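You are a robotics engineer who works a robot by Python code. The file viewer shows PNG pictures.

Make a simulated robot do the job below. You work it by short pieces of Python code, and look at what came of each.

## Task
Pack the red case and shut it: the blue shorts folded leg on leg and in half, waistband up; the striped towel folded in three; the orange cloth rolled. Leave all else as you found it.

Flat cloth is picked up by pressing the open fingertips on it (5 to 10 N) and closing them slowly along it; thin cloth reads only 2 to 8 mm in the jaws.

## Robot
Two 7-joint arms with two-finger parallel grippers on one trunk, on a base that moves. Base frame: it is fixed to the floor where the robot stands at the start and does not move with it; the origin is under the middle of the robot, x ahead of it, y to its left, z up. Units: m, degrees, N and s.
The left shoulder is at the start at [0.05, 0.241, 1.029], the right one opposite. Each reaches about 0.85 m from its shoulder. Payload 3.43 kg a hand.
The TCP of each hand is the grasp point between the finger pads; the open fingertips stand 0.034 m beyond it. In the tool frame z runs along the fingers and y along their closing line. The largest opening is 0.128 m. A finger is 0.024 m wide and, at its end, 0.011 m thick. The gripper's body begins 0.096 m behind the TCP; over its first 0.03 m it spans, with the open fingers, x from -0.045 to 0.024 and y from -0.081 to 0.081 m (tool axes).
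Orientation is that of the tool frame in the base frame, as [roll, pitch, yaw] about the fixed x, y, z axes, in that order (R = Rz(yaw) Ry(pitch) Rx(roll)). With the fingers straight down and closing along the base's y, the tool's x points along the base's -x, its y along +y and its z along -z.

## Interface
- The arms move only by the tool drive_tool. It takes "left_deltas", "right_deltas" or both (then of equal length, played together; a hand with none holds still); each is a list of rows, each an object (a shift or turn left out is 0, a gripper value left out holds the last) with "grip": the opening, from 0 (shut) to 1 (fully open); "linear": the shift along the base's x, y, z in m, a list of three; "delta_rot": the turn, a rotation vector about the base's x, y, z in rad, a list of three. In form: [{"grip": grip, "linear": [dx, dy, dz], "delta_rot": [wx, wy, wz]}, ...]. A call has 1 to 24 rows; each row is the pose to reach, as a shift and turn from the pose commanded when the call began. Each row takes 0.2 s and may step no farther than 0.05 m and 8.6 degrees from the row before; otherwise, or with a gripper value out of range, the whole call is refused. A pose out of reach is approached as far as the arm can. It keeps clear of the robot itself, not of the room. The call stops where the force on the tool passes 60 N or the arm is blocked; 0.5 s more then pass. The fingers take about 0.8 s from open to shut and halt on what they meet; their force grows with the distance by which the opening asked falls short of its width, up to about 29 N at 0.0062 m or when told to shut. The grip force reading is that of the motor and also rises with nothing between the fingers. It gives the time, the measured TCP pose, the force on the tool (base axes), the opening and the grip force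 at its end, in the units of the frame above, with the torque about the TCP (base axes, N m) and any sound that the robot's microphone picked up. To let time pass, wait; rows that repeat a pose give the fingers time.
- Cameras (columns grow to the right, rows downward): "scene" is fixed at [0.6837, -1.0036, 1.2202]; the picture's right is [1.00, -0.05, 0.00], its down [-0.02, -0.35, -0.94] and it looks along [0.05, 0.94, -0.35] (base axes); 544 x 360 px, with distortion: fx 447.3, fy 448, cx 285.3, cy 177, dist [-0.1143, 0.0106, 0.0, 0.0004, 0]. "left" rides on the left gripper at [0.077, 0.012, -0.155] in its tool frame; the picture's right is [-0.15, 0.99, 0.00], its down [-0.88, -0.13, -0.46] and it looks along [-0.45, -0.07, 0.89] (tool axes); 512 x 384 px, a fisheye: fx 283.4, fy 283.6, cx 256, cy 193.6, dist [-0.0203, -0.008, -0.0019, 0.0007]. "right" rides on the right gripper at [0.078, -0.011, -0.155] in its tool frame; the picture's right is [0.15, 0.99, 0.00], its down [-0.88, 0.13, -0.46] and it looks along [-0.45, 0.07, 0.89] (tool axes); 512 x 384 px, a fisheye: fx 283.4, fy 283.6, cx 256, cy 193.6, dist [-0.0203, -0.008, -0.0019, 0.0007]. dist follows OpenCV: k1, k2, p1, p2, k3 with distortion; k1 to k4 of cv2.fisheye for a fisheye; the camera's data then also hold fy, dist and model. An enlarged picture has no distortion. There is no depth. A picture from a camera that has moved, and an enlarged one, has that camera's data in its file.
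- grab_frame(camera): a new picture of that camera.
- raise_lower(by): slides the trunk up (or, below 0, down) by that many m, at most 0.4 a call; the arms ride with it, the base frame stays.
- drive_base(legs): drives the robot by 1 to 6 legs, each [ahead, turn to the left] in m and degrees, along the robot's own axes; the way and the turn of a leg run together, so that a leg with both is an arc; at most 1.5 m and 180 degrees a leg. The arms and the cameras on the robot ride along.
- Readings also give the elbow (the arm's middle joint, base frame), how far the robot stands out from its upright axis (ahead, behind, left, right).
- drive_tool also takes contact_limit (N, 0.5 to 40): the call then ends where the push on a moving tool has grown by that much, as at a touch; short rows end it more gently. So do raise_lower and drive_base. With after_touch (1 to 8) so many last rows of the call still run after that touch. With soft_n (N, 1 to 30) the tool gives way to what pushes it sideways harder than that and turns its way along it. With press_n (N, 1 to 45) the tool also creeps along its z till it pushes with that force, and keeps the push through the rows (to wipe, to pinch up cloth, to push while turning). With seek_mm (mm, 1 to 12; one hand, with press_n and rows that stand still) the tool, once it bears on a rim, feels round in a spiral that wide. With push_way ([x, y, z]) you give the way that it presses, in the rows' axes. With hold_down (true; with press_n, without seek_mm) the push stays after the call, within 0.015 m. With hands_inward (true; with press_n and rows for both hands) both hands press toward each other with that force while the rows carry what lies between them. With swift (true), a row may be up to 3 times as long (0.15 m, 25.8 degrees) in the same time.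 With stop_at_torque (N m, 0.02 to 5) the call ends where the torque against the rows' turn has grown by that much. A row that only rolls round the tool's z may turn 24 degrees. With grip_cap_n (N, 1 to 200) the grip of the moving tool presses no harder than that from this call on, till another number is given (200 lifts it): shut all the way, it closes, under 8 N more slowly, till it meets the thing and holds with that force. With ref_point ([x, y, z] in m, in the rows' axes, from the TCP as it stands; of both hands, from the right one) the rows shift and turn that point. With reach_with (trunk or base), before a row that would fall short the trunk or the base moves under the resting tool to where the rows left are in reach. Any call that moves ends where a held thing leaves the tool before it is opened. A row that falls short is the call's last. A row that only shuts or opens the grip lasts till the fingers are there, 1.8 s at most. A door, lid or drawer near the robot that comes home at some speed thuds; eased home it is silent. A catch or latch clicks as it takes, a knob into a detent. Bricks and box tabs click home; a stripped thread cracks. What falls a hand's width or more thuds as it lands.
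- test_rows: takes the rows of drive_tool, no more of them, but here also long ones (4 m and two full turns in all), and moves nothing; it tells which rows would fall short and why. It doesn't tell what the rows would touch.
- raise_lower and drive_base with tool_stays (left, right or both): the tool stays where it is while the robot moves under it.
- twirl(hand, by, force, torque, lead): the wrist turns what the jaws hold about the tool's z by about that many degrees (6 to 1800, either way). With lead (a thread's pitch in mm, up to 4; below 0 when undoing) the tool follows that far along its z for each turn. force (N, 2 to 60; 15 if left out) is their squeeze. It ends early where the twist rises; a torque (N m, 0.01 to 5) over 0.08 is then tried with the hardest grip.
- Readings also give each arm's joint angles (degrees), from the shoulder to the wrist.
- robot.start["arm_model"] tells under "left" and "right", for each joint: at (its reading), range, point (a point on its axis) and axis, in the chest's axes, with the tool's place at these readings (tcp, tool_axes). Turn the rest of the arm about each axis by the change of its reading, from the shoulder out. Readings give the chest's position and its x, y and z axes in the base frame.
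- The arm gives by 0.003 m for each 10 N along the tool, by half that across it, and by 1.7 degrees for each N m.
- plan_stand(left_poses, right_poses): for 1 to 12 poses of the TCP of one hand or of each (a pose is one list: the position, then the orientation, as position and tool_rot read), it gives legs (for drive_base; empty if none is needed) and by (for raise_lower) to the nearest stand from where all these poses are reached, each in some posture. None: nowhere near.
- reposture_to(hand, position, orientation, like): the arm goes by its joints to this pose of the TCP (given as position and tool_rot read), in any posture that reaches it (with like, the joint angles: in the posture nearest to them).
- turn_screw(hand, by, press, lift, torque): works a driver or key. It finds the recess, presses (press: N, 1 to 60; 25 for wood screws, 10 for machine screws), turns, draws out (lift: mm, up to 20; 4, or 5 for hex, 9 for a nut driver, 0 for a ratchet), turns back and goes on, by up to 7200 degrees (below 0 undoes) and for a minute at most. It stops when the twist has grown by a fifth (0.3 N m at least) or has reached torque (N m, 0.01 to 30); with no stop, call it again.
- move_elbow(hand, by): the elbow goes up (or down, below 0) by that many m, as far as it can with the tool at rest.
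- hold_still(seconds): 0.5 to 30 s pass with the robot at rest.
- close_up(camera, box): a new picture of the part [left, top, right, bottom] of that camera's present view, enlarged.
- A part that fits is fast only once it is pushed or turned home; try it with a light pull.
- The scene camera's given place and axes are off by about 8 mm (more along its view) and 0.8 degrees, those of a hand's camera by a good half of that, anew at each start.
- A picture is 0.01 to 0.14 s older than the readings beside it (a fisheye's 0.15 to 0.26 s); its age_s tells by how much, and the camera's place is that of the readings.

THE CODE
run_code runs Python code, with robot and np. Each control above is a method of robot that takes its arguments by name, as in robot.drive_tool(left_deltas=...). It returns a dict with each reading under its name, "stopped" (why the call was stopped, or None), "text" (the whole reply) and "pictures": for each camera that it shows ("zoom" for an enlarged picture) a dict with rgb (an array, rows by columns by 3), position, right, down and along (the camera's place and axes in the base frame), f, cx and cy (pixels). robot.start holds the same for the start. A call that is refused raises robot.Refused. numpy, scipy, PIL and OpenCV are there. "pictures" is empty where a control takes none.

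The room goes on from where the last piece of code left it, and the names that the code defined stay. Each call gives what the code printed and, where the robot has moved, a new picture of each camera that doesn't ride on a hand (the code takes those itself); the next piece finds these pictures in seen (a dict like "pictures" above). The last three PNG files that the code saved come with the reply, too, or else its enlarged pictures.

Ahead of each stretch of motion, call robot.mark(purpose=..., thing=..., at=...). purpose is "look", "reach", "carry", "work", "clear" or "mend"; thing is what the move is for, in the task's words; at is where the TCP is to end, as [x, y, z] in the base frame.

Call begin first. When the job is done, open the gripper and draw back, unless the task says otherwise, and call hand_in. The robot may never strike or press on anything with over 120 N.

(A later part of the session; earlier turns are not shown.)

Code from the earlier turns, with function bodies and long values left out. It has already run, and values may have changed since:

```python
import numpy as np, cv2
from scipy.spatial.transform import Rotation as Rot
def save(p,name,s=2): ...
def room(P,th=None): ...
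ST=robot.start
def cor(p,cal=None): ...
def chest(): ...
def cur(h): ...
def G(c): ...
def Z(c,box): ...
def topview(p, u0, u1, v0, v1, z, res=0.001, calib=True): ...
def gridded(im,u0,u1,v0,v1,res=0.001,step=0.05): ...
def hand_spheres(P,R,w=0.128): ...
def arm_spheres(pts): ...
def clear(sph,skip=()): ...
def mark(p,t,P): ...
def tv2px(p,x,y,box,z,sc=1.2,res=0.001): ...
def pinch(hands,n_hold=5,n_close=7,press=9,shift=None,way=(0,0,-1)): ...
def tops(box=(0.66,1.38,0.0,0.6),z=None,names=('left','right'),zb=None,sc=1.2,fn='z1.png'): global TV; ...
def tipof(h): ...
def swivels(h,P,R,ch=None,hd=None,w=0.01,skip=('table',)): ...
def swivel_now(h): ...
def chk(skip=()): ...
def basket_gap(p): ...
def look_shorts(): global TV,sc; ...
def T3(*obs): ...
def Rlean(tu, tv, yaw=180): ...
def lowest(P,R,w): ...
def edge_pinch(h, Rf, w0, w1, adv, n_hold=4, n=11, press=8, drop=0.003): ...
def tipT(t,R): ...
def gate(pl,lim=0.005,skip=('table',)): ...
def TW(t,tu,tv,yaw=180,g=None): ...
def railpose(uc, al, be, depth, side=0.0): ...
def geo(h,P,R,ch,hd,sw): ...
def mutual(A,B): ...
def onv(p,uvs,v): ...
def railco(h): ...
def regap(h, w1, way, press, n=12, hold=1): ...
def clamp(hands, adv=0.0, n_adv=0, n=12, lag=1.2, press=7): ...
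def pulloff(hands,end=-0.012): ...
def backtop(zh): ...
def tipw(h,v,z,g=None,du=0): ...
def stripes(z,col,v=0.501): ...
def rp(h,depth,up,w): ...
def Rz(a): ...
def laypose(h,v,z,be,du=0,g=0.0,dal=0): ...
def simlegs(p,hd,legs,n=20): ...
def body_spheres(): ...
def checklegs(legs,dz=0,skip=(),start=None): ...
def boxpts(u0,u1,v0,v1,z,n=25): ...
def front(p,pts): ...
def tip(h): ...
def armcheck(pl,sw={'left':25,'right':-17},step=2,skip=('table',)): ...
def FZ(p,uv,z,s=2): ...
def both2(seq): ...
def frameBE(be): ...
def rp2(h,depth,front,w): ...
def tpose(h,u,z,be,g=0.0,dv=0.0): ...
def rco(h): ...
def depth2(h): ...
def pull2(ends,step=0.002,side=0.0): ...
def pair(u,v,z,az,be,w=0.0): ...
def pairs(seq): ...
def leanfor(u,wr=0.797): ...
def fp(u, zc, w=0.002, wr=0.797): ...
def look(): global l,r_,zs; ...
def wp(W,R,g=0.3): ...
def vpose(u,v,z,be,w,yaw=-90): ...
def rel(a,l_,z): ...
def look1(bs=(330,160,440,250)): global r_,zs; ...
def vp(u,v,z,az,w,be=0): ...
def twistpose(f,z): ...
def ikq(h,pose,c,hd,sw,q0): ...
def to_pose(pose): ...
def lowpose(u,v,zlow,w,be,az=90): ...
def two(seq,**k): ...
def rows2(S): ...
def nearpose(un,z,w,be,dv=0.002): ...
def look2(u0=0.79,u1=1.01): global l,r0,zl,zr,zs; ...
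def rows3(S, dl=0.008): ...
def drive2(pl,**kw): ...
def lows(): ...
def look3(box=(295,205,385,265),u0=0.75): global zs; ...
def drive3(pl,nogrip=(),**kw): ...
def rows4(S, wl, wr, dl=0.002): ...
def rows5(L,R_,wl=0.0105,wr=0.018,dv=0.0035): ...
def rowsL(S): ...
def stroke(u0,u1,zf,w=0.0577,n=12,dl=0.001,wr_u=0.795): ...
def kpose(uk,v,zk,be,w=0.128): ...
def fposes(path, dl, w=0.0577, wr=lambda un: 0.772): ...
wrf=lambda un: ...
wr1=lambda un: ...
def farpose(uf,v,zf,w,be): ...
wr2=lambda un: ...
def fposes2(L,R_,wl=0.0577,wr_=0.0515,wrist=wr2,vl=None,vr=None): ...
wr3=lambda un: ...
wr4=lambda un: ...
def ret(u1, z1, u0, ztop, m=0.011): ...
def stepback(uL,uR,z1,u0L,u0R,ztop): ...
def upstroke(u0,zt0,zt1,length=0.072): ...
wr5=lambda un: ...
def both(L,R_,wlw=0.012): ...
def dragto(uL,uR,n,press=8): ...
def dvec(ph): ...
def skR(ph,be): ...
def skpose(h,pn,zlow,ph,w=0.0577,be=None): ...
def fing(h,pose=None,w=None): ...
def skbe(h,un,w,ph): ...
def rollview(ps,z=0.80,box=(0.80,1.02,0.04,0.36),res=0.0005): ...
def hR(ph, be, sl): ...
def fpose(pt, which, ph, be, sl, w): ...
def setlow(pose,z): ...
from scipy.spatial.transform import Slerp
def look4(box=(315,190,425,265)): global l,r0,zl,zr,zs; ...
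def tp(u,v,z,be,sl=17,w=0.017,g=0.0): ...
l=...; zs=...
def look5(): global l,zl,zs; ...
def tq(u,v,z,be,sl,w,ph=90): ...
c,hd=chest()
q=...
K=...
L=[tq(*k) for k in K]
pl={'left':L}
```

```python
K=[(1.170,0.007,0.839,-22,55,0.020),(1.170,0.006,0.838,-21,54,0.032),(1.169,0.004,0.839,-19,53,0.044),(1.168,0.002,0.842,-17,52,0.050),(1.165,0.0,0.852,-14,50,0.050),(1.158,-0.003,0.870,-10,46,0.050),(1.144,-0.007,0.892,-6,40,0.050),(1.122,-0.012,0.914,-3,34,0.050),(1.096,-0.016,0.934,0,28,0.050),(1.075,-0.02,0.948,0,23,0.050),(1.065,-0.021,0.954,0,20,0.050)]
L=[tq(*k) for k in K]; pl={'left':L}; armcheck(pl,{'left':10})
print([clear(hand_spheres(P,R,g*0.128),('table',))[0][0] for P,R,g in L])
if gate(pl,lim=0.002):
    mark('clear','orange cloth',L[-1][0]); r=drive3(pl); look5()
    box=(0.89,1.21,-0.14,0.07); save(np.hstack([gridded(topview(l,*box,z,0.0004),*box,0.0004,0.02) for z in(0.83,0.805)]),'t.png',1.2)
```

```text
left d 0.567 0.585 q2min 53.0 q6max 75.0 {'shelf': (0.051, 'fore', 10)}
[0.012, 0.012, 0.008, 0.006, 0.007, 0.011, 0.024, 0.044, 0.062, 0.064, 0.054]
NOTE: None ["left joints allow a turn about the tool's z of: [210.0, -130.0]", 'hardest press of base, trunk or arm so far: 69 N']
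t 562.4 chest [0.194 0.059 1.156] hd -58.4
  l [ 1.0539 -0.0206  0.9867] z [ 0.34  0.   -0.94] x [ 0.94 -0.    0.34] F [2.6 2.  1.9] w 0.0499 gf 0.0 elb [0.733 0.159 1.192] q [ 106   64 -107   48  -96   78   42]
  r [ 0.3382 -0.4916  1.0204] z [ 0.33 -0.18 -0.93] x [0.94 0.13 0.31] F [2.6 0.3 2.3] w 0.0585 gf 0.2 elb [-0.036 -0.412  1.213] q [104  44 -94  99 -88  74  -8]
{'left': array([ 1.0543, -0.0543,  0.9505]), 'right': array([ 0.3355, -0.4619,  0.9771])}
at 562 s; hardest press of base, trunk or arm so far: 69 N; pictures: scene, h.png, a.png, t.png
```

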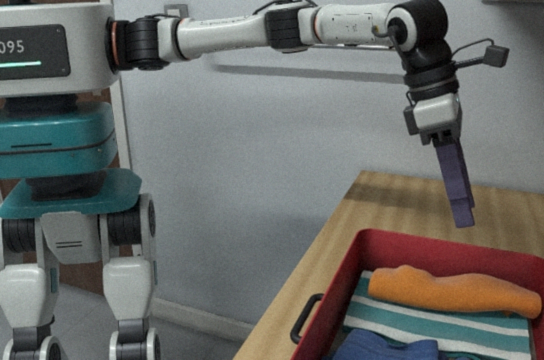

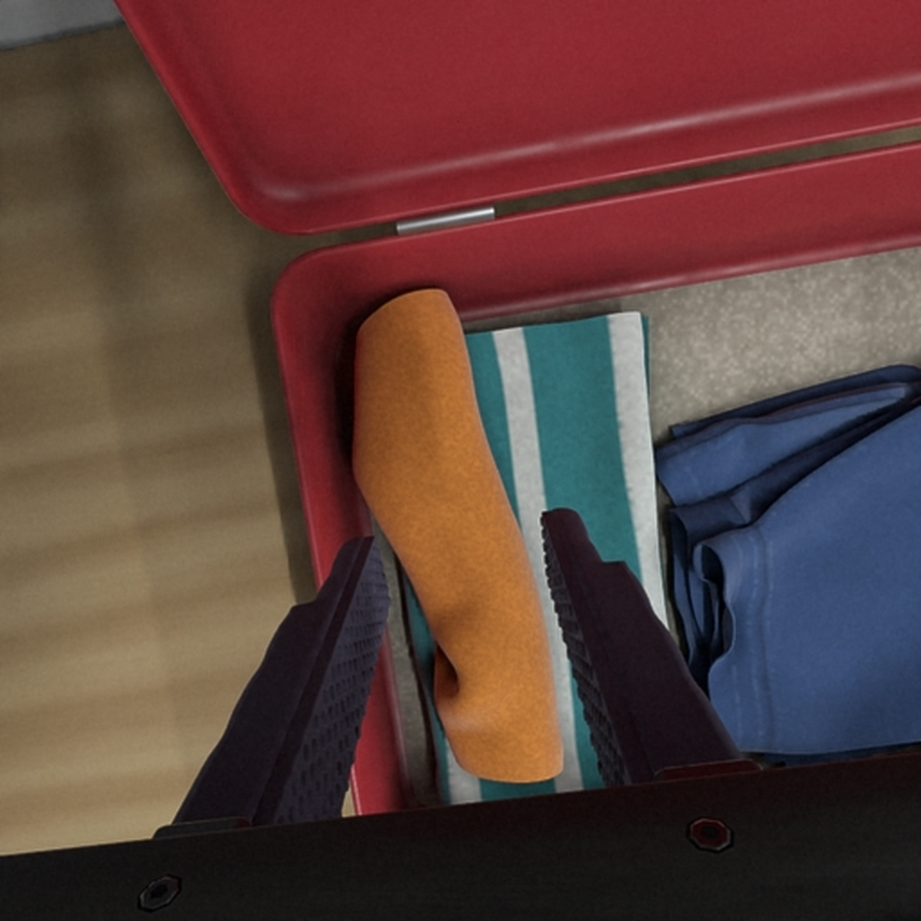

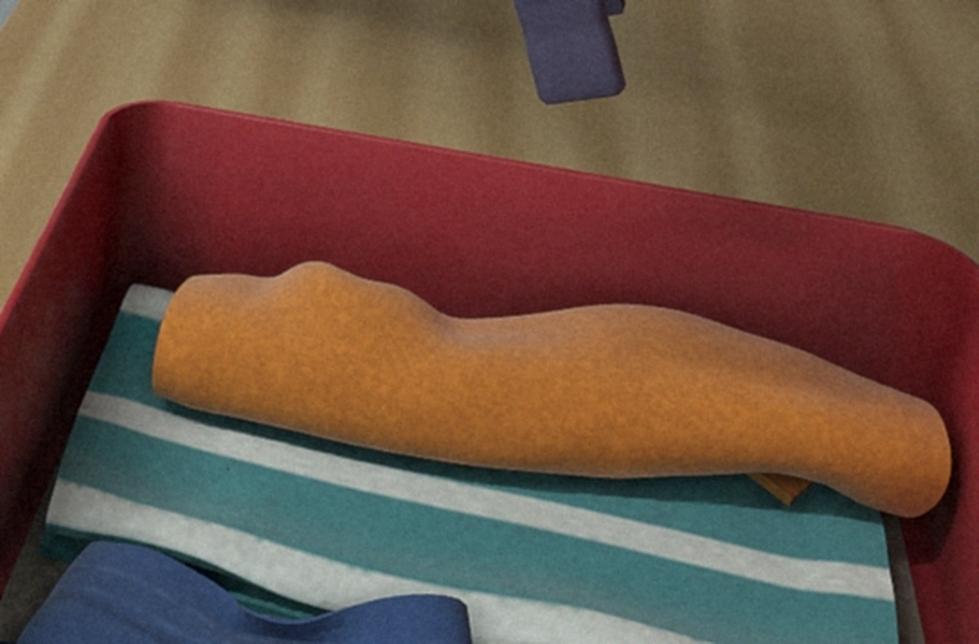

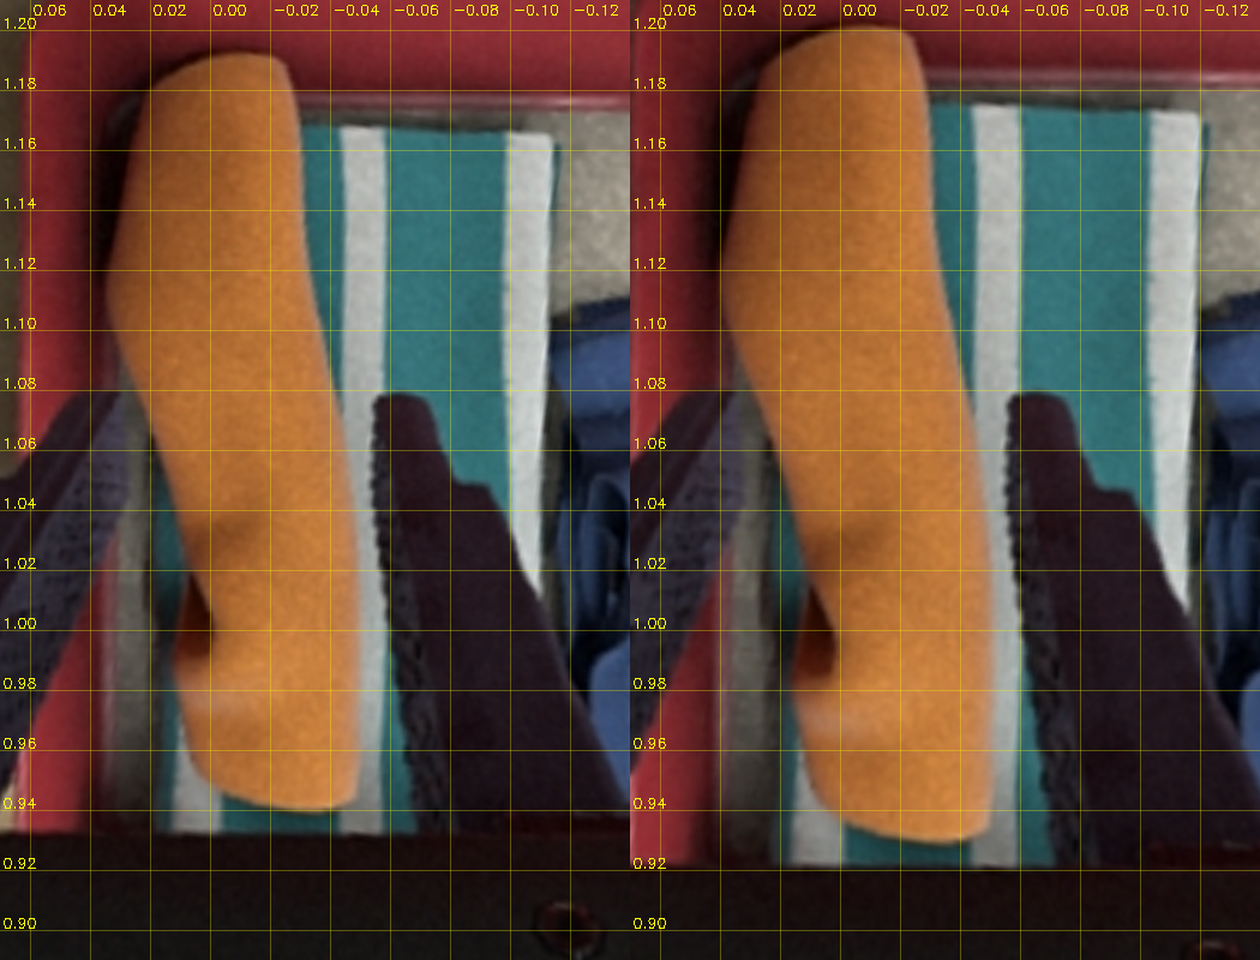

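```python
HG=np.array([1.20,0,0.872]); VLID=0.05; TL=0.02; VH=np.array([0,1.,0])
def lidax(th):
    t=np.radians(th); return np.array([-np.cos(t),0,np.sin(t)]),np.array([np.sin(t),0,np.cos(t)])
def lidR(th,ps,ka):
    e,n=lidax(th); p=np.radians(ps); k=np.radians(ka)
    z=np.cos(k)*(np.cos(p)*n-np.sin(p)*VH)-np.sin(k)*e; yo=np.sin(p)*n+np.cos(p)*VH
    x=np.cos(k)*e+np.sin(k)*(np.cos(p)*n-np.sin(p)*VH); y=np.cross(z,x)
    return np.c_[x,y,z],yo
def lidpose(th,ps,ka,r,a,b,w):
    # inner fingertip's inner edge: a inside the left edge, b along the lid's outer normal from the rim plane
    e,n=lidax(th); R,yo=lidR(th,ps,ka)
    F=HG+r*e+(VLID-a)*VH+b*n
    return (F+w/2*yo-0.034*R[:,2],R,w/0.128)
c,hd=chest(); q=ST['left_joint angles']
for ch in(1.156,1.07):
  q=ST['left_joint angles']; cc=np.r_[c[:2],ch]
  for k in[(105,30,10,0.14,0.04,-0.06,0.065),(105,30,0,0.11,0.062,-0.002,0.065),(90,40,8,0.15,0.045,-0.002,0.055),(75,53,18,0.18,0.035,-0.003,0.045),(60,68,25,0.21,0.025,-0.002,0.04),(45,85,25,0.235,0.02,0,0.035),(30,100,20,0.25,0.016,-0.003,0.036),(15,118,10,0.25,0.012,-0.006,0.04),(3,132,4,0.25,0.006,-0.005,0.045)]:
    A=lidpose(*k); (qq,e1,e2,pts),d=ikq('left',A[:2],cc,hd,15,q); q=qq
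    print(k[:4],'z',A[1][:,2].round(2),'d',round(d,3),qq.round(),round(e1,4),clear(arm_spheres(pts)+hand_spheres(A[0],A[1],k[6]),('lid','lid2','lid3'))[:2])
```

```text
(105, 30, 10, 0.14) z [ 0.78 -0.49 -0.39] d 0.56 [ 135.   87. -147.   55.  -55.   16.  -20.] 0.0 [(0.084, 'shelf', 'cam'), (0.131, 'cback', 'finger')]
(105, 30, 0, 0.11) z [ 0.84 -0.5  -0.22] d 0.603 [  67.   70.  -88.   26. -161.  -18.   88.] 0.0 [(0.09, 'cleft', 'body'), (0.093, 'cback', 'finger')]
(90, 40, 8, 0.15) z [ 0.76 -0.64 -0.14] d 0.596 [  65.   79.  -83.   33. -161.  -29.   77.] 0.0 [(0.121, 'cleft', 'body'), (0.124, 'shelf', 'cam')]
(75, 53, 18, 0.18) z [ 0.63 -0.76 -0.15] d 0.583 [  93.   88. -112.   43. -164.  -38.   69.] 0.0 [(0.096, 'shelf', 'cam'), (0.142, 'cleft', 'body')]
(60, 68, 25, 0.21) z [ 0.51 -0.84 -0.2 ] d 0.561 [  41.   98.  -63.   54. -164.  -44.   54.] 0.0 [(0.098, 'shelf', 'cam'), (0.143, 'rail', 'upper')]
(45, 85, 25, 0.235) z [ 0.35 -0.9  -0.24] d 0.543 [  48.  104.  -73.   62. -164.  -51.   33.] 0.0 [(0.111, 'shelf', 'body'), (0.127, 'rail', 'upper')]
(30, 100, 20, 0.25) z [ 0.21 -0.93 -0.31] d 0.53 [  48.  106.  -79.   67. -164.  -57.   10.] 0.0 [(0.108, 'cleft', 'finger'), (0.122, 'rail', 'upper')]
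(15, 118, 10, 0.25) z [ 0.05 -0.87 -0.49] d 0.542 [  13.  104.  -58.   62. -164.  -64.   -9.] 0.0 [(0.047, 'cleft', 'finger'), (0.064, 'cfront', 'finger')]
(3, 132, 4, 0.25) z [ 0.03 -0.74 -0.67] d 0.529 [  -9.  109.  -45.   68. -164.  -56.  -19.] 0.0001 [(-0.001, 'cleft', 'finger'), (0.03, 'cfront', 'finger')]
(105, 30, 10, 0.14) z [ 0.78 -0.49 -0.39] d 0.562 [ 152.   86. -147.   54.  -76.   30.   -7.] 0.0001 [(0.084, 'shelf', 'cam'), (0.131, 'cback', 'finger')]
(105, 30, 0, 0.11) z [ 0.84 -0.5  -0.22] d 0.592 [  96.   77. -111.   36.   -9.   14.  -63.] 0.0 [(0.09, 'cleft', 'body'), (0.093, 'cback', 'finger')]
(90, 40, 8, 0.15) z [ 0.76 -0.64 -0.14] d 0.588 [ 117.   82. -131.   39.    7.   26.  -87.] 0.0 [(0.121, 'cleft', 'body'), (0.124, 'shelf', 'cam')]
(75, 53, 18, 0.18) z [ 0.63 -0.76 -0.15] d 0.579 [ 150.   89. -147.   45.  -20.   38.  -86.] 0.0001 [(0.096, 'shelf', 'cam'), (0.142, 'cleft', 'body')]
(60, 68, 25, 0.21) z [ 0.51 -0.84 -0.2 ] d 0.562 [  31.  103.  -43.   54.    2.   45. -111.] 0.0 [(0.098, 'shelf', 'cam'), (0.136, 'rail', 'upper')]
(45, 85, 25, 0.235) z [ 0.35 -0.9  -0.24] d 0.544 [  46.  107.  -58.   62.    0.   53. -130.] 0.0 [(0.111, 'rail', 'upper'), (0.111, 'shelf', 'body')]
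(30, 100, 20, 0.25) z [ 0.21 -0.93 -0.31] d 0.527 [  57.  110.  -70.   69.   -4.   58. -150.] 0.0 [(0.094, 'rail', 'upper'), (0.108, 'cleft', 'finger')]
(15, 118, 10, 0.25) z [ 0.05 -0.87 -0.49] d 0.537 [  54.  105.  -67.   65.  -16.   67. -164.] 0.0 [(0.047, 'cleft', 'finger'), (0.064, 'cfront', 'finger')]
(3, 132, 4, 0.25) z [ 0.03 -0.74 -0.67] d 0.524 [  51.  105.  -64.   70.  -30.   64. -166.] 0.0 [(-0.001, 'cleft', 'finger'), (0.03, 'cfront', 'finger')]
at 562 s; hardest press of base, trunk or arm so far: 69 N; pictures: none, as the robot has not moved
```

```python
l=G('left'); zl0=Z('left',[120,0,300,135]); save(zl0,'h.png',1.8); save(l,'a.png',2)
print(zl0['rgb'].shape)
```

```text
(512, 512, 3)
at 562 s; hardest press of base, trunk or arm so far: 69 N; pictures: h.png, a.png
```

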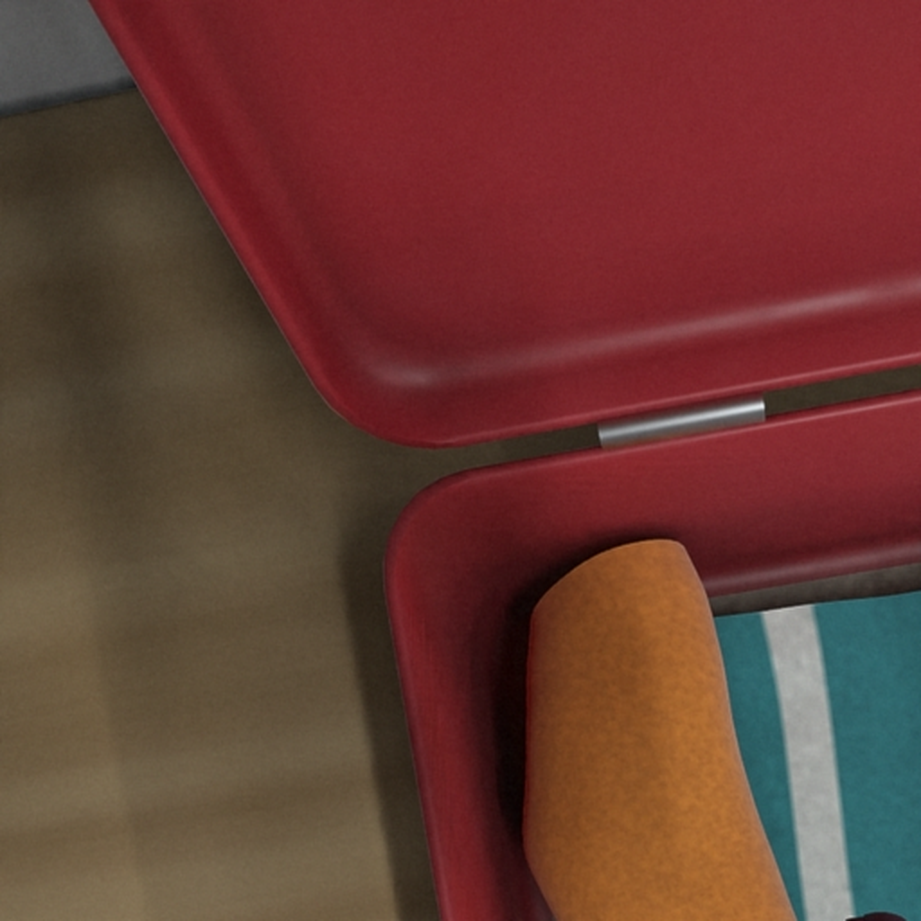

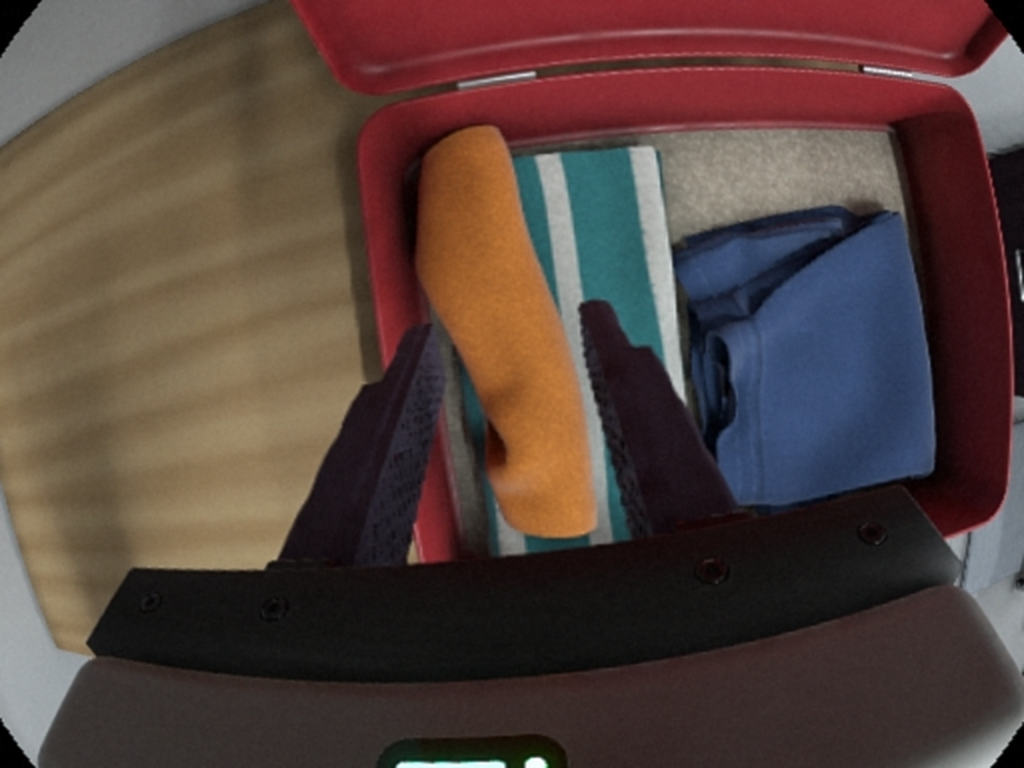

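```python
print('case left rim',FZ(zl0,[[387,580],[410,740],[437,915]],0.873,1.8))
print('case back rim',FZ(zl0,[[520,461],[800,411],[915,392]],0.873,1.8))
print('hinge',FZ(zl0,[[600,436],[764,410]],0.873,1.8))
for v in(0.046,0.05,0.054): print(v,onv(zl0,np.array([[88,0],[135,84],[225,236],[310,378]])/1.8,v).round(4).tolist())
print('lid right edge',onv(l,np.array([[1008,33],[985,63]])/2,-0.345).round(3))
```

```text
case left rim [[1.1775 0.048  0.873 ]
 [1.1386 0.0494 0.873 ]
 [1.0945 0.0506 0.873 ]]
case back rim [[ 1.1991  0.0102  0.873 ]
 [ 1.1984 -0.0586  0.873 ]
 [ 1.1978 -0.086   0.873 ]]
hinge [[ 1.2013 -0.0101  0.873 ]
 [ 1.2001 -0.0501  0.873 ]]
0.046 [[1.2273, 0.046, 0.9774], [1.2233, 0.046, 0.9669], [1.2161, 0.046, 0.9415], [1.2073, 0.046, 0.9091]]
0.05 [[1.2348, 0.05, 0.9688], [1.2306, 0.05, 0.9578], [1.223, 0.05, 0.9311], [1.2138, 0.05, 0.8971]]
0.054 [[1.2422, 0.054, 0.9602], [1.2379, 0.054, 0.9487], [1.2299, 0.054, 0.9208], [1.2203, 0.054, 0.8852]]
lid right edge [[ 1.217 -0.345  0.933]
 [ 1.206 -0.345  0.9  ]]
at 562 s; hardest press of base, trunk or arm so far: 69 N; pictures: none, as the robot has not moved
```

```python
HG=np.array([1.201,0,0.873]); VLID=0.048
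A=lidpose(106,20,20,0.115,0.045,-0.05,0.075); print(A[0],A[1][:,2],fing('left',A))
p0,R0=cur('left'); w0=p0-0.236*R0[:,2]; w1=A[0]-0.236*A[1][:,2]; sl_=Slerp([0,1],Rot.from_matrix([R0,A[1]])); print(w0,w1)
L=[]; N=9
for i in range(1,N+1):
    x=i/N; f=0.4*x+0.6*(3*x*x-2*x**3); R=sl_(f).as_matrix(); L.append((w0+(w1-w0)*f+0.236*R[:,2],R,(0.05+0.025*f)/0.128))
c,hd=chest(); q=ST['left_joint angles']
for P,R,g in L:
    (qq,e1,e2,pts),d=ikq('left',(P,R),c,hd,12,q); q=qq
    print(qq.round(),round(d,3),clear(arm_spheres(pts)+hand_spheres(P,R,g*0.128),('table','lid','lid2','lid3'))[:1],round(max((s[0]-HG)@lidax(106)[1]+s[1] for s in hand_spheres(P,R,g*0.128)),3))
pl={'left':L}
if gate(pl,skip=('table','lid','lid2','lid3')):
    mark('reach','lid of the red case',L[-1][0]); r=drive3(pl); chk(('table',))
    l=G('left'); save(l,'a.png',2); zl1=Z('left',[130,20,370,260]); save(zl1,'h.png',1.8)
```

```text
[1.1713 0.0492 1.0132] [ 0.7545 -0.3214 -0.5722] (array([1.1846, 0.003 , 0.9973]), array([1.2093, 0.0735, 0.9903]))
[ 0.9732 -0.0216  1.2085] [0.9932 0.125  1.1483]
[ 112.   65. -119.   49.  -91.   72.   41.] 0.572 [(0.052, 'shelf', 'fore')] -0.135
[ 113.   67. -121.   50.  -92.   68.   40.] 0.57 [(0.055, 'shelf', 'fore')] -0.118
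[ 114.   69. -122.   51.  -93.   62.   37.] 0.568 [(0.059, 'shelf', 'fore')] -0.1
[ 115.   72. -123.   52.  -94.   56.   35.] 0.566 [(0.064, 'shelf', 'fore')] -0.08
[ 116.   74. -125.   52.  -94.   49.   31.] 0.565 [(0.07, 'shelf', 'fore')] -0.062
[ 116.   76. -126.   52.  -93.   42.   28.] 0.565 [(0.076, 'shelf', 'fore')] -0.046
[ 117.   78. -127.   52.  -91.   37.   23.] 0.566 [(0.08, 'shelf', 'cam')] -0.033
[ 117.   79. -127.   51.  -89.   32.   19.] 0.567 [(0.08, 'shelf', 'cam')] -0.025
[ 116.   80. -127.   51.  -86.   29.   15.] 0.568 [(0.08, 'shelf', 'cam')] -0.02
NOTE: None ["left joints allow a turn about the tool's z of: [180.0, -150.0]", 'hardest press of base, trunk or arm so far: 69 N']
t 564.7 chest [0.194 0.058 1.156] hd -58.4
  l [1.1714 0.0495 1.0125] z [ 0.76 -0.32 -0.57] x [ 0.57 -0.11  0.82] F [ 2.8  2.9 -1.8] w 0.0749 gf 0.0 elb [0.718 0.247 1.161] q [  98   82 -102   51  -94   32   15]
  r [ 0.3381 -0.4919  1.0203] z [ 0.33 -0.18 -0.93] x [0.94 0.13 0.31] F [2.7 0.5 2.9] w 0.0585 gf 0.0 elb [-0.037 -0.411  1.213] q [104  44 -94  99 -88  74  -8]
{'left': array([1.2055, 0.0837, 0.9789]), 'right': array([ 0.3355, -0.4621,  0.977 ])}
   left swivel,d (5, 0.568) [(0.019, 'lid2', 'finger'), (0.04, 'lid', 'finger'), (0.056, 'lid3', 'finger')]
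   right swivel,d (4, 0.427) [(0.56, 'cright', 'finger'), (0.565, 'cfront', 'finger'), (0.619, 'rail', 'upper')]
at 565 s; hardest press of base, trunk or arm so far: 69 N; pictures: scene, a.png, h.png
```

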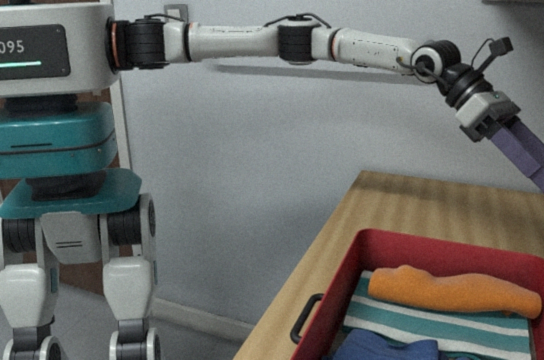

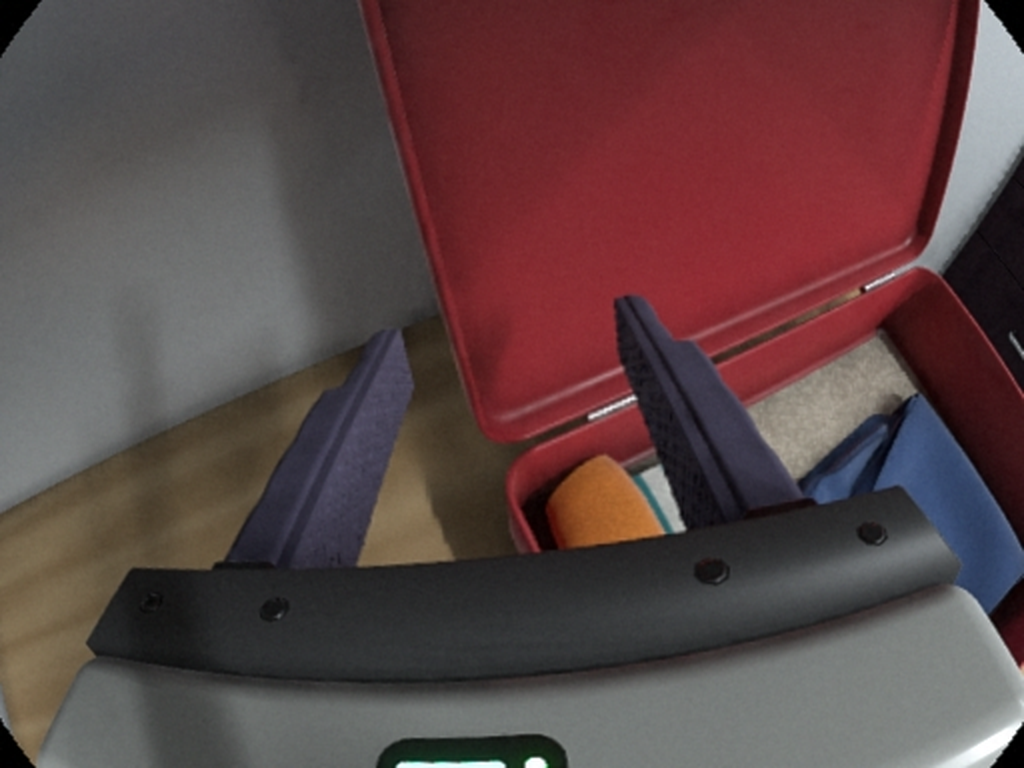

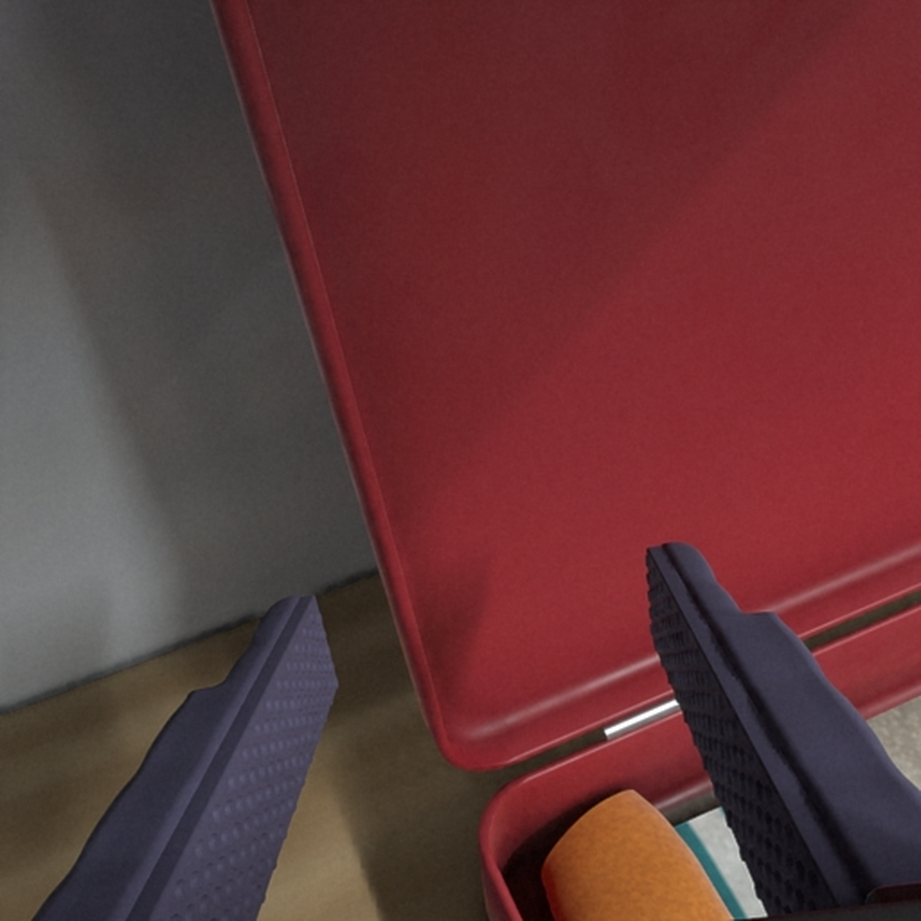

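```python
zl2=Z('left',[175,80,255,160]); save(zl2,'h.png',1.8)
zl3=Z('left',[440,20,512,150]); save(zl3,'t.png',1.5)
print(room(cor(zl1)['position']))
e,n=lidax(106)
def lidc(X): X=np.atleast_2d(X)-HG; return np.c_[X@e,X@n,X[:,1]].round(4)
for v in(0.048,0.046): print(v,lidc(onv(zl1,np.array([[210,0],[305,310],[415,670]])/1.8,v)).tolist(),lidc(onv(zl1,np.array([[246,0],[330,310],[428,660]])/1.8,v-0.003)).tolist())
print('hinge end',T3((zl0,np.array([600,436])/1.8),(zl1,np.array([606,735])/1.8)))
```

```text
[[1.0967 0.0753 1.1606]]
0.048 [[0.2248, 0.0261, 0.048], [0.167, 0.0265, 0.048], [0.0426, 0.0282, 0.048]] [[0.226, 0.005, 0.045], [0.1719, 0.0098, 0.045], [0.0586, 0.0139, 0.045]]
0.046 [[0.2232, 0.0411, 0.046], [0.161, 0.0416, 0.046], [0.0275, 0.0434, 0.046]] [[0.2246, 0.0172, 0.043], [0.1669, 0.0223, 0.043], [0.0461, 0.0266, 0.043]]
hinge end (array([ 1.2041, -0.0098,  0.8683]), [0.0006, 0.0006])
at 565 s; hardest press of base, trunk or arm so far: 69 N; pictures: h.png, t.png
```

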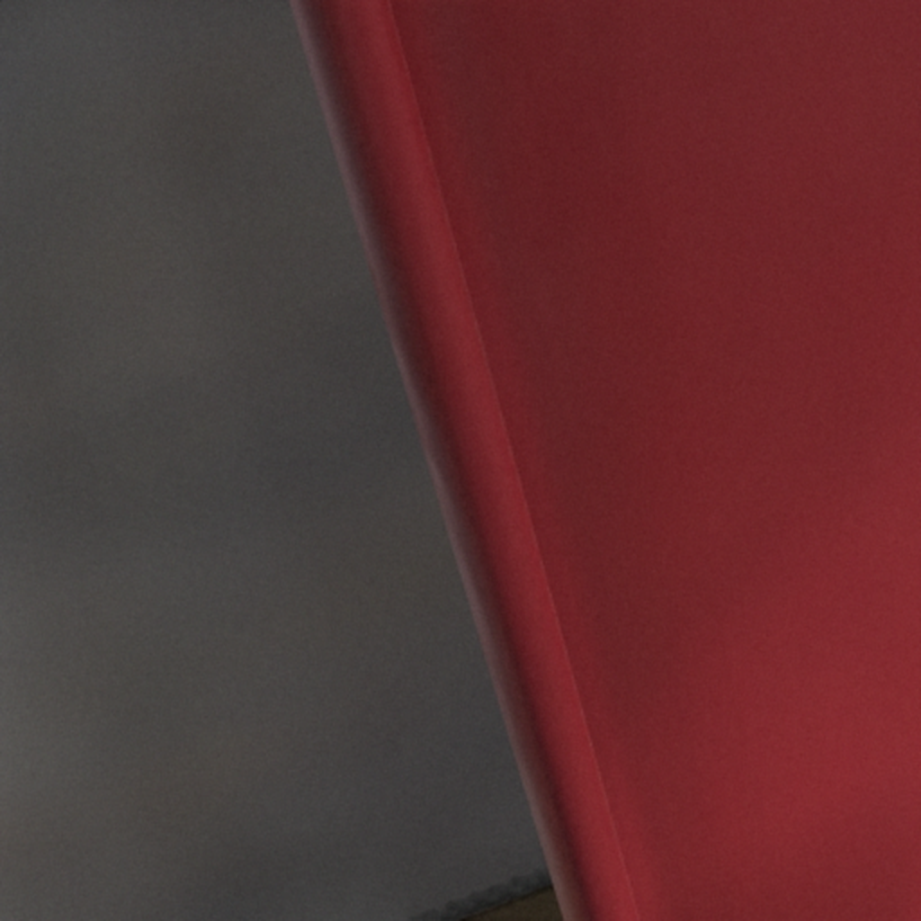

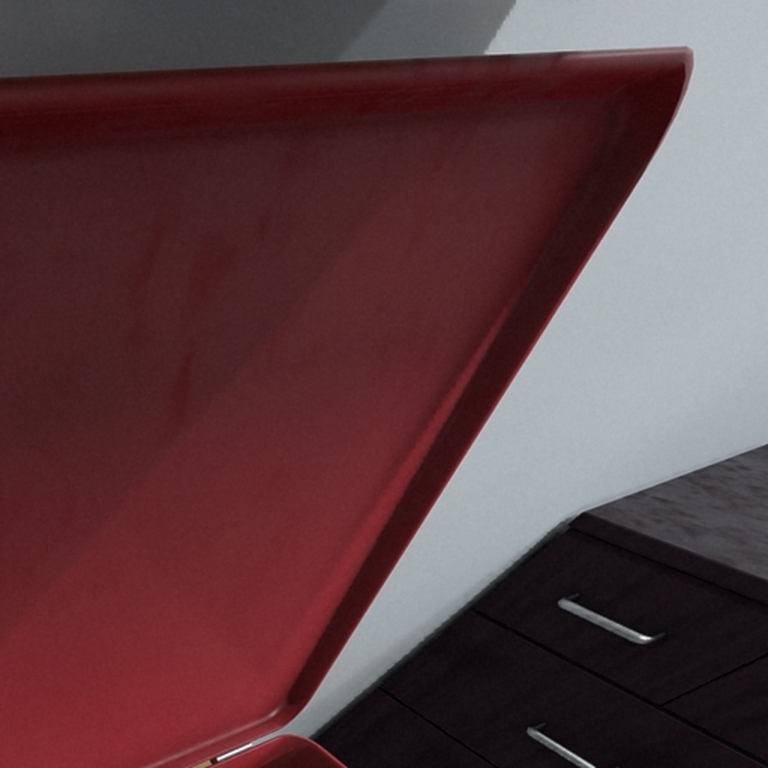

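```python
print(lidc(onv(zl3,np.array([[500,400],[462,385],[400,560],[368,548],[600,245],[556,232],[690,55]])/1.5,-0.342)))
print(lidc(onv(zl0,np.array([[88,0],[310,378]])/1.8,0.048)))
for v in(0.047,0.046,0.045): print(v,lidc(onv(zl2,np.array([[390,0],[513,460],[640,920]])/1.8,v)).tolist())
for v in(0.05,0.049,0.048): print(v,lidc(onv(zl2,np.array([[288,0],[425,460],[563,920]])/1.8,v)).tolist())
c,hd=chest()
for ch,h2 in((1.156,-58.4),(1.07,-58.4),(1.07,-64)):
  for k in[(106,30,5,0.09,0.064,0.0,0.074),(106,30,10,0.09,0.064,0.0,0.074),(106,25,8,0.10,0.075,0.0,0.084),(106,10,15,0.15,0.006,0.016,0.012)]:
    A=lidpose(*k); g_=geo('left',*A[:2],np.r_[c[:2],ch],h2,5); print(ch,h2,k[:4],np.round(g_[:3],3),lidc(np.array(fing('left',A))).tolist())
```

```text
[[ 0.2058 -0.0016 -0.342 ]
 [ 0.2132  0.0195 -0.342 ]
 [ 0.1311 -0.0007 -0.342 ]
 [ 0.1354  0.0214 -0.342 ]
 [ 0.2539 -0.0033 -0.342 ]
 [ 0.2615  0.016  -0.342 ]
 [ 0.298   0.0051 -0.342 ]]
[[0.1045 0.0013 0.048 ]
 [0.0315 0.0009 0.048 ]]
0.047 [[0.1777, -0.0038, 0.047], [0.1443, -0.0004, 0.047], [0.1002, 0.0023, 0.047]]
0.046 [[0.1752, 0.0024, 0.046], [0.1406, 0.006, 0.046], [0.095, 0.0087, 0.046]]
0.045 [[0.1727, 0.0086, 0.045], [0.137, 0.0123, 0.045], [0.0898, 0.0152, 0.045]]
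0.05 [[0.1707, 0.0187, 0.05], [0.1337, 0.0223, 0.05], [0.0838, 0.0265, 0.05]]
0.049 [[0.1677, 0.0266, 0.049], [0.1292, 0.0303, 0.049], [0.0773, 0.0347, 0.049]]
0.048 [[0.1647, 0.0344, 0.048], [0.1247, 0.0383, 0.048], [0.0708, 0.0429, 0.048]]
1.156 -58.4 (106, 30, 5, 0.09) [ 0.612 57.541 32.399] [[0.09, -0.0, -0.016], [0.09, 0.037, 0.0481]]
1.156 -58.4 (106, 30, 10, 0.09) [ 0.617 57.975 35.097] [[0.09, -0.0, -0.016], [0.09, 0.037, 0.0481]]
1.156 -58.4 (106, 25, 8, 0.1) [ 0.605 64.18  20.74 ] [[0.1, 0.0, -0.027], [0.1, 0.0355, 0.0491]]
1.156 -58.4 (106, 10, 15, 0.15) [ 0.608 59.953 29.676] [[0.15, 0.016, 0.042], [0.15, 0.0181, 0.0538]]
1.07 -58.4 (106, 30, 5, 0.09) [ 0.602 69.341 26.578] [[0.09, -0.0, -0.016], [0.09, 0.037, 0.0481]]
1.07 -58.4 (106, 30, 10, 0.09) [ 0.61  62.935 36.349] [[0.09, -0.0, -0.016], [0.09, 0.037, 0.0481]]
1.07 -58.4 (106, 25, 8, 0.1) [ 0.598 68.603 24.722] [[0.1, 0.0, -0.027], [0.1, 0.0355, 0.0491]]
1.07 -58.4 (106, 10, 15, 0.15) [ 0.613 53.117 38.797] [[0.15, 0.016, 0.042], [0.15, 0.0181, 0.0538]]
1.07 -64 (106, 30, 5, 0.09) [ 0.595 80.013 25.887] [[0.09, -0.0, -0.016], [0.09, 0.037, 0.0481]]
1.07 -64 (106, 30, 10, 0.09) [ 0.604 75.953 33.789] [[0.09, -0.0, -0.016], [0.09, 0.037, 0.0481]]
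1.07 -64 (106, 25, 8, 0.1) [ 0.591 79.31  24.143] [[0.1, 0.0, -0.027], [0.1, 0.0355, 0.0491]]
1.07 -64 (106, 10, 15, 0.15) [ 0.605 68.468 37.557] [[0.15, 0.016, 0.042], [0.15, 0.0181, 0.0538]]
at 565 s; hardest press of base, trunk or arm so far: 69 N; pictures: none, as the robot has not moved
```

```python
HG=np.array([1.202,0,0.871]); VLIP=0.0485
def lp2(th,ps,ka,r,v,b,w):
    e,n=lidax(th); R,yo=lidR(th,ps,ka)
    return (HG+r*e+v*VH+b*n-0.034*R[:,2],R,w/0.128)
print(lidc(np.mean(fing('left'),axis=0)))
K=[(106,18.5,19,0.121,0.040,-0.035,0.068),(106,15,16.5,0.133,0.043,-0.032,0.056),(106,11,14,0.146,0.046,-0.027,0.044),(106,7.5,11.5,0.156,0.0485,-0.020,0.034),(106,5.5,10.3,0.160,0.0495,-0.012,0.028),(106,5,10,0.160,0.0495,-0.007,0.026)]
L=[lp2(*k) for k in K]; pl={'left':L}
c,hd=chest(); q=ST['left_joint angles']
for P,R,g in L+[lp2(106,5,10,0.16,VLIP,0.012,0.02),lp2(95,5,26,0.16,VLIP,0.011,0.004),lp2(84,5,40,0.16,VLIP,0.010,0.004),lp2(72,5,53,0.16,VLIP,0.009,0.004)]:
    (qq,e1,e2,pts),d=ikq('left',(P,R),c,hd,6,q); q=qq
    print(qq.round(),round(d,3),clear(arm_spheres(pts)+hand_spheres(P,R,g*0.128),('table','lid','lid2','lid3'))[:1])
NOLID=('table','lid','lid2','lid3')
if gate(pl,skip=NOLID):
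    mark('reach','lid of the red case',L[-1][0]); r=drive3(pl)
    zl1=Z('left',[190,110,330,250]); save(zl1,'h.png',1.8)
    e,n=lidax(106); print(lidc(np.array(fing('left'))))
```

```text
[[ 0.116  -0.0383  0.0386]]
[ 102.   81. -107.   51.  -96.   31.   19.] 0.568 [(0.078, 'shelf', 'cam')]
[ 103.   81. -109.   53. -107.   31.   31.] 0.564 [(0.072, 'shelf', 'cam')]
[ 103.   79. -108.   53. -117.   32.   42.] 0.564 [(0.066, 'shelf', 'cam')]
[ 100.   78. -105.   52. -126.   33.   50.] 0.566 [(0.064, 'shelf', 'cam')]
[  97.   75. -102.   49. -129.   33.   53.] 0.572 [(0.065, 'shelf', 'cam')]
[  95.   74. -101.   46. -129.   33.   52.] 0.577 [(0.067, 'shelf', 'cam')]
[  91.   68.  -97.   34. -121.   29.   43.] 0.595 [(0.072, 'shelf', 'cam')]
[ 102.   74. -107.   47. -121.   38.   45.] 0.576 [(0.052, 'shelf', 'cam')]
[ 116.   78. -119.   58. -122.   45.   49.] 0.553 [(0.044, 'shelf', 'cam')]
[ 134.   82. -137.   70. -127.   51.   55.] 0.522 [(0.047, 'shelf', 'cam')]
NOTE: None ["left joints allow a turn about the tool's z of: [230.0, -120.0]", 'hardest press of base, trunk or arm so far: 69 N']
t 566.3 chest [0.194 0.059 1.156] hd -58.4
  l [1.2085 0.0517 1.0417] z [ 0.89 -0.09 -0.44] x [ 0.44 -0.01  0.9 ] F [ 4.1  2.5 -0.6] w 0.0562 gf 0.1 elb [0.729 0.207 1.164] q [  97   74 -104   46 -128   32   53]
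  r [ 0.3382 -0.4916  1.0204] z [ 0.33 -0.18 -0.93] x [0.94 0.13 0.31] F [1.5 0.  2.9] w 0.0585 gf 0.1 elb [-0.036 -0.412  1.213] q [104  44 -94  99 -88  74  -8]
{'left': array([1.2368, 0.0857, 1.0149]), 'right': array([ 0.3355, -0.4619,  0.9771])}
[[ 0.16   -0.01    0.0206]
 [ 0.1598 -0.0049  0.0766]]
at 567 s; hardest press of base, trunk or arm so far: 69 N; pictures: scene, h.png
```

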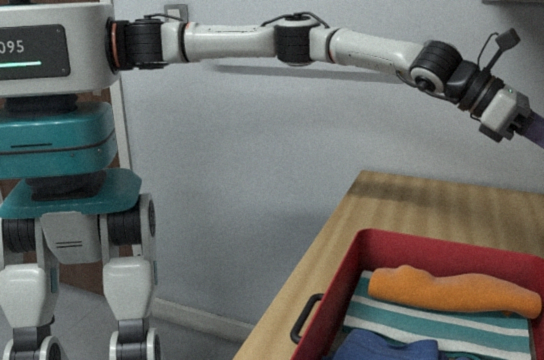

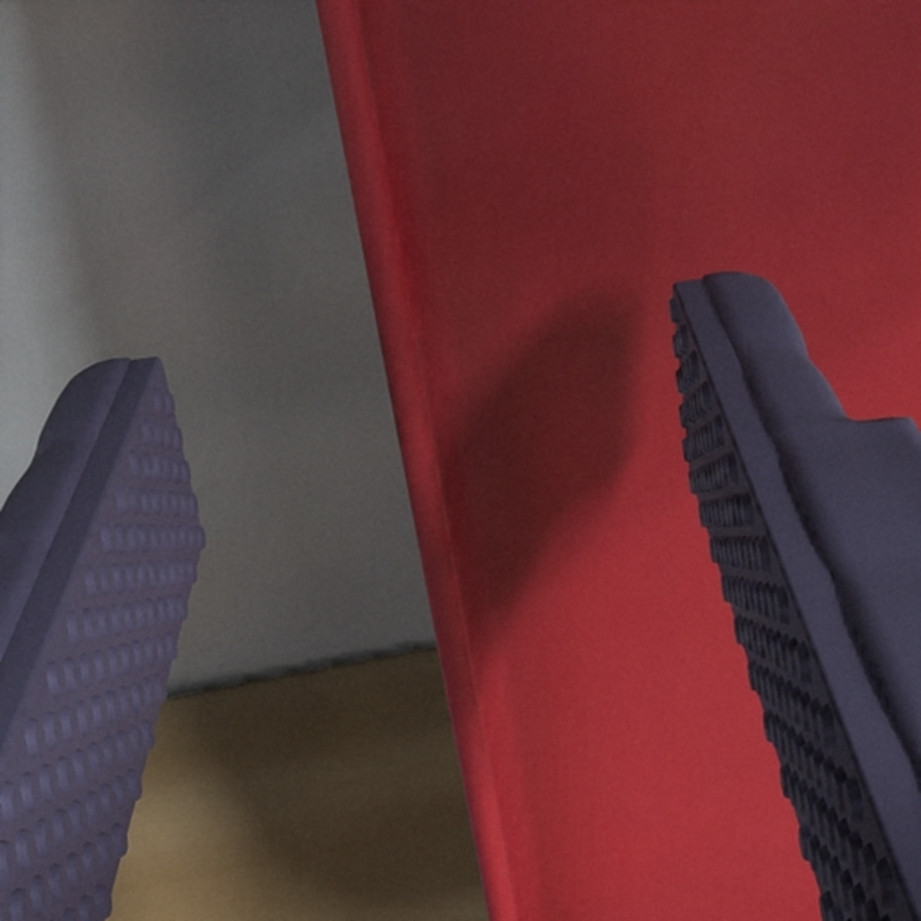

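```python
K=[(106,5,10,0.160,0.049,0.0,0.022),(106,4.5,10,0.160,0.0487,0.007,0.020),(106,4,10,0.160,VLIP,0.012,0.018)]
L=[lp2(*k) for k in K]; pl={'left':L}
if gate(pl,skip=NOLID):
    mark('reach','lid of the red case',L[-1][0]); r=drive3(pl,contact_limit=6,grip_cap_n=12)
    print(lidc(np.array(fing('left'))))
    zl1=Z('left',[210,130,310,230]); save(zl1,'h.png',1.8)
```

```text
NOTE: None ["left joints allow a turn about the tool's z of: [220.0, -130.0]", 'hardest press of base, trunk or arm so far: 69 N']
t 569.1 chest [0.194 0.058 1.156] hd -58.4
  l [1.2268 0.0515 1.0362] z [ 0.9  -0.07 -0.44] x [ 0.44 -0.01  0.9 ] F [-0.2  0.4  1. ] w 0.0179 gf 0.1 elb [0.734 0.175 1.16 ] q [  94   68 -104   34 -120   28   46]
  r [ 0.3382 -0.4917  1.0203] z [ 0.33 -0.18 -0.93] x [0.94 0.13 0.31] F [2.  0.  3.1] w 0.0585 gf 0.1 elb [-0.036 -0.412  1.213] q [104  44 -94  99 -88  74  -8]
{'left': array([1.2533, 0.0671, 1.0102]), 'right': array([ 0.3356, -0.462 ,  0.977 ])}
[[0.1598 0.011  0.0401]
 [0.1598 0.0123 0.0579]]
at 569 s; hardest press of base, trunk or arm so far: 69 N; pictures: scene, h.png
```

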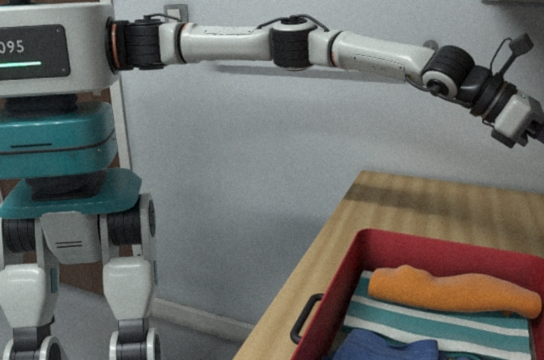

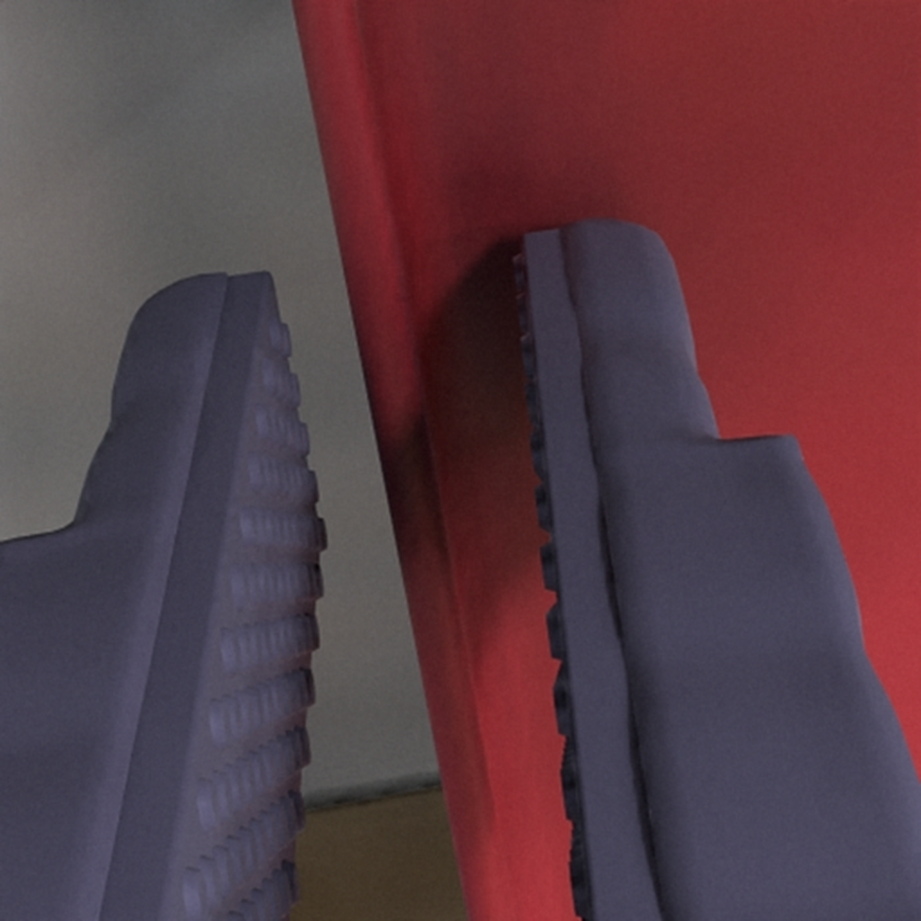

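```python
p0,R0=cur('left'); mark('reach','lid of the red case',p0)
r=drive3({'left':[(p0,R0,0.0)]},grip_cap_n=12)
if 0.001<ST['left_grip_width']<0.012:
    K=[(105,4,11.5),(103,4,14),(100.5,4,17.5),(98,4,21)]
    L=[lp2(th,ps,ka,0.160,0.049,0.0115,0.0) for th,ps,ka in K]; pl={'left':L}
    if gate(pl,skip=NOLID):
        mark('work','lid of the red case',L[-1][0]); r=drive3(pl,contact_limit=10)
l=G('left'); save(l,'a.png',2); zl1=Z('left',[210,130,310,230]); save(zl1,'h.png',1.5)
```

```text
NOTE: None ["left joints allow a turn about the tool's z of: [220.0, -130.0]", 'hardest press of base, trunk or arm so far: 69 N']
t 570.9 chest [0.194 0.059 1.156] hd -58.4
  l [1.2279 0.0515 1.0364] z [ 0.9  -0.06 -0.44] x [ 0.44 -0.01  0.9 ] F [ 0.4  2.3 -0.9] w 0.0047 gf 12.1 elb [0.735 0.17  1.16 ] q [  94   67 -104   33 -121   29   47]
  r [ 0.3382 -0.4916  1.0205] z [ 0.33 -0.18 -0.93] x [0.94 0.13 0.31] F [ 3.  -0.8  2.6] w 0.0585 gf 0.0 elb [-0.036 -0.412  1.213] q [104  44 -94  99 -88  74  -8]
{'left': array([1.2538, 0.061 , 1.0105]), 'right': array([ 0.3356, -0.4618,  0.9772])}
NOTE: None ["left joints allow a turn about the tool's z of: [220.0, -130.0]", 'hardest press of base, trunk or arm so far: 69 N']
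t 572.3 chest [0.194 0.059 1.156] hd -58.4
  l [1.2059 0.0517 1.0436] z [ 0.87 -0.06 -0.48] x [ 0.48 -0.03  0.88] F [-0.   0.5 -1.1] w 0.0051 gf 12.3 elb [0.73  0.2   1.167] q [  98   73 -103   45 -125   36   48]
  r [ 0.3384 -0.4915  1.0205] z [ 0.33 -0.18 -0.93] x [0.94 0.13 0.31] F [2.9 0.5 2.4] w 0.0585 gf 0.1 elb [-0.036 -0.412  1.213] q [104  44 -94  99 -88  74  -8]
{'left': array([1.2306, 0.0614, 1.0166]), 'right': array([ 0.3358, -0.4618,  0.9772])}
at 572 s; hardest press of base, trunk or arm so far: 69 N; pictures: scene, a.png, h.png
```

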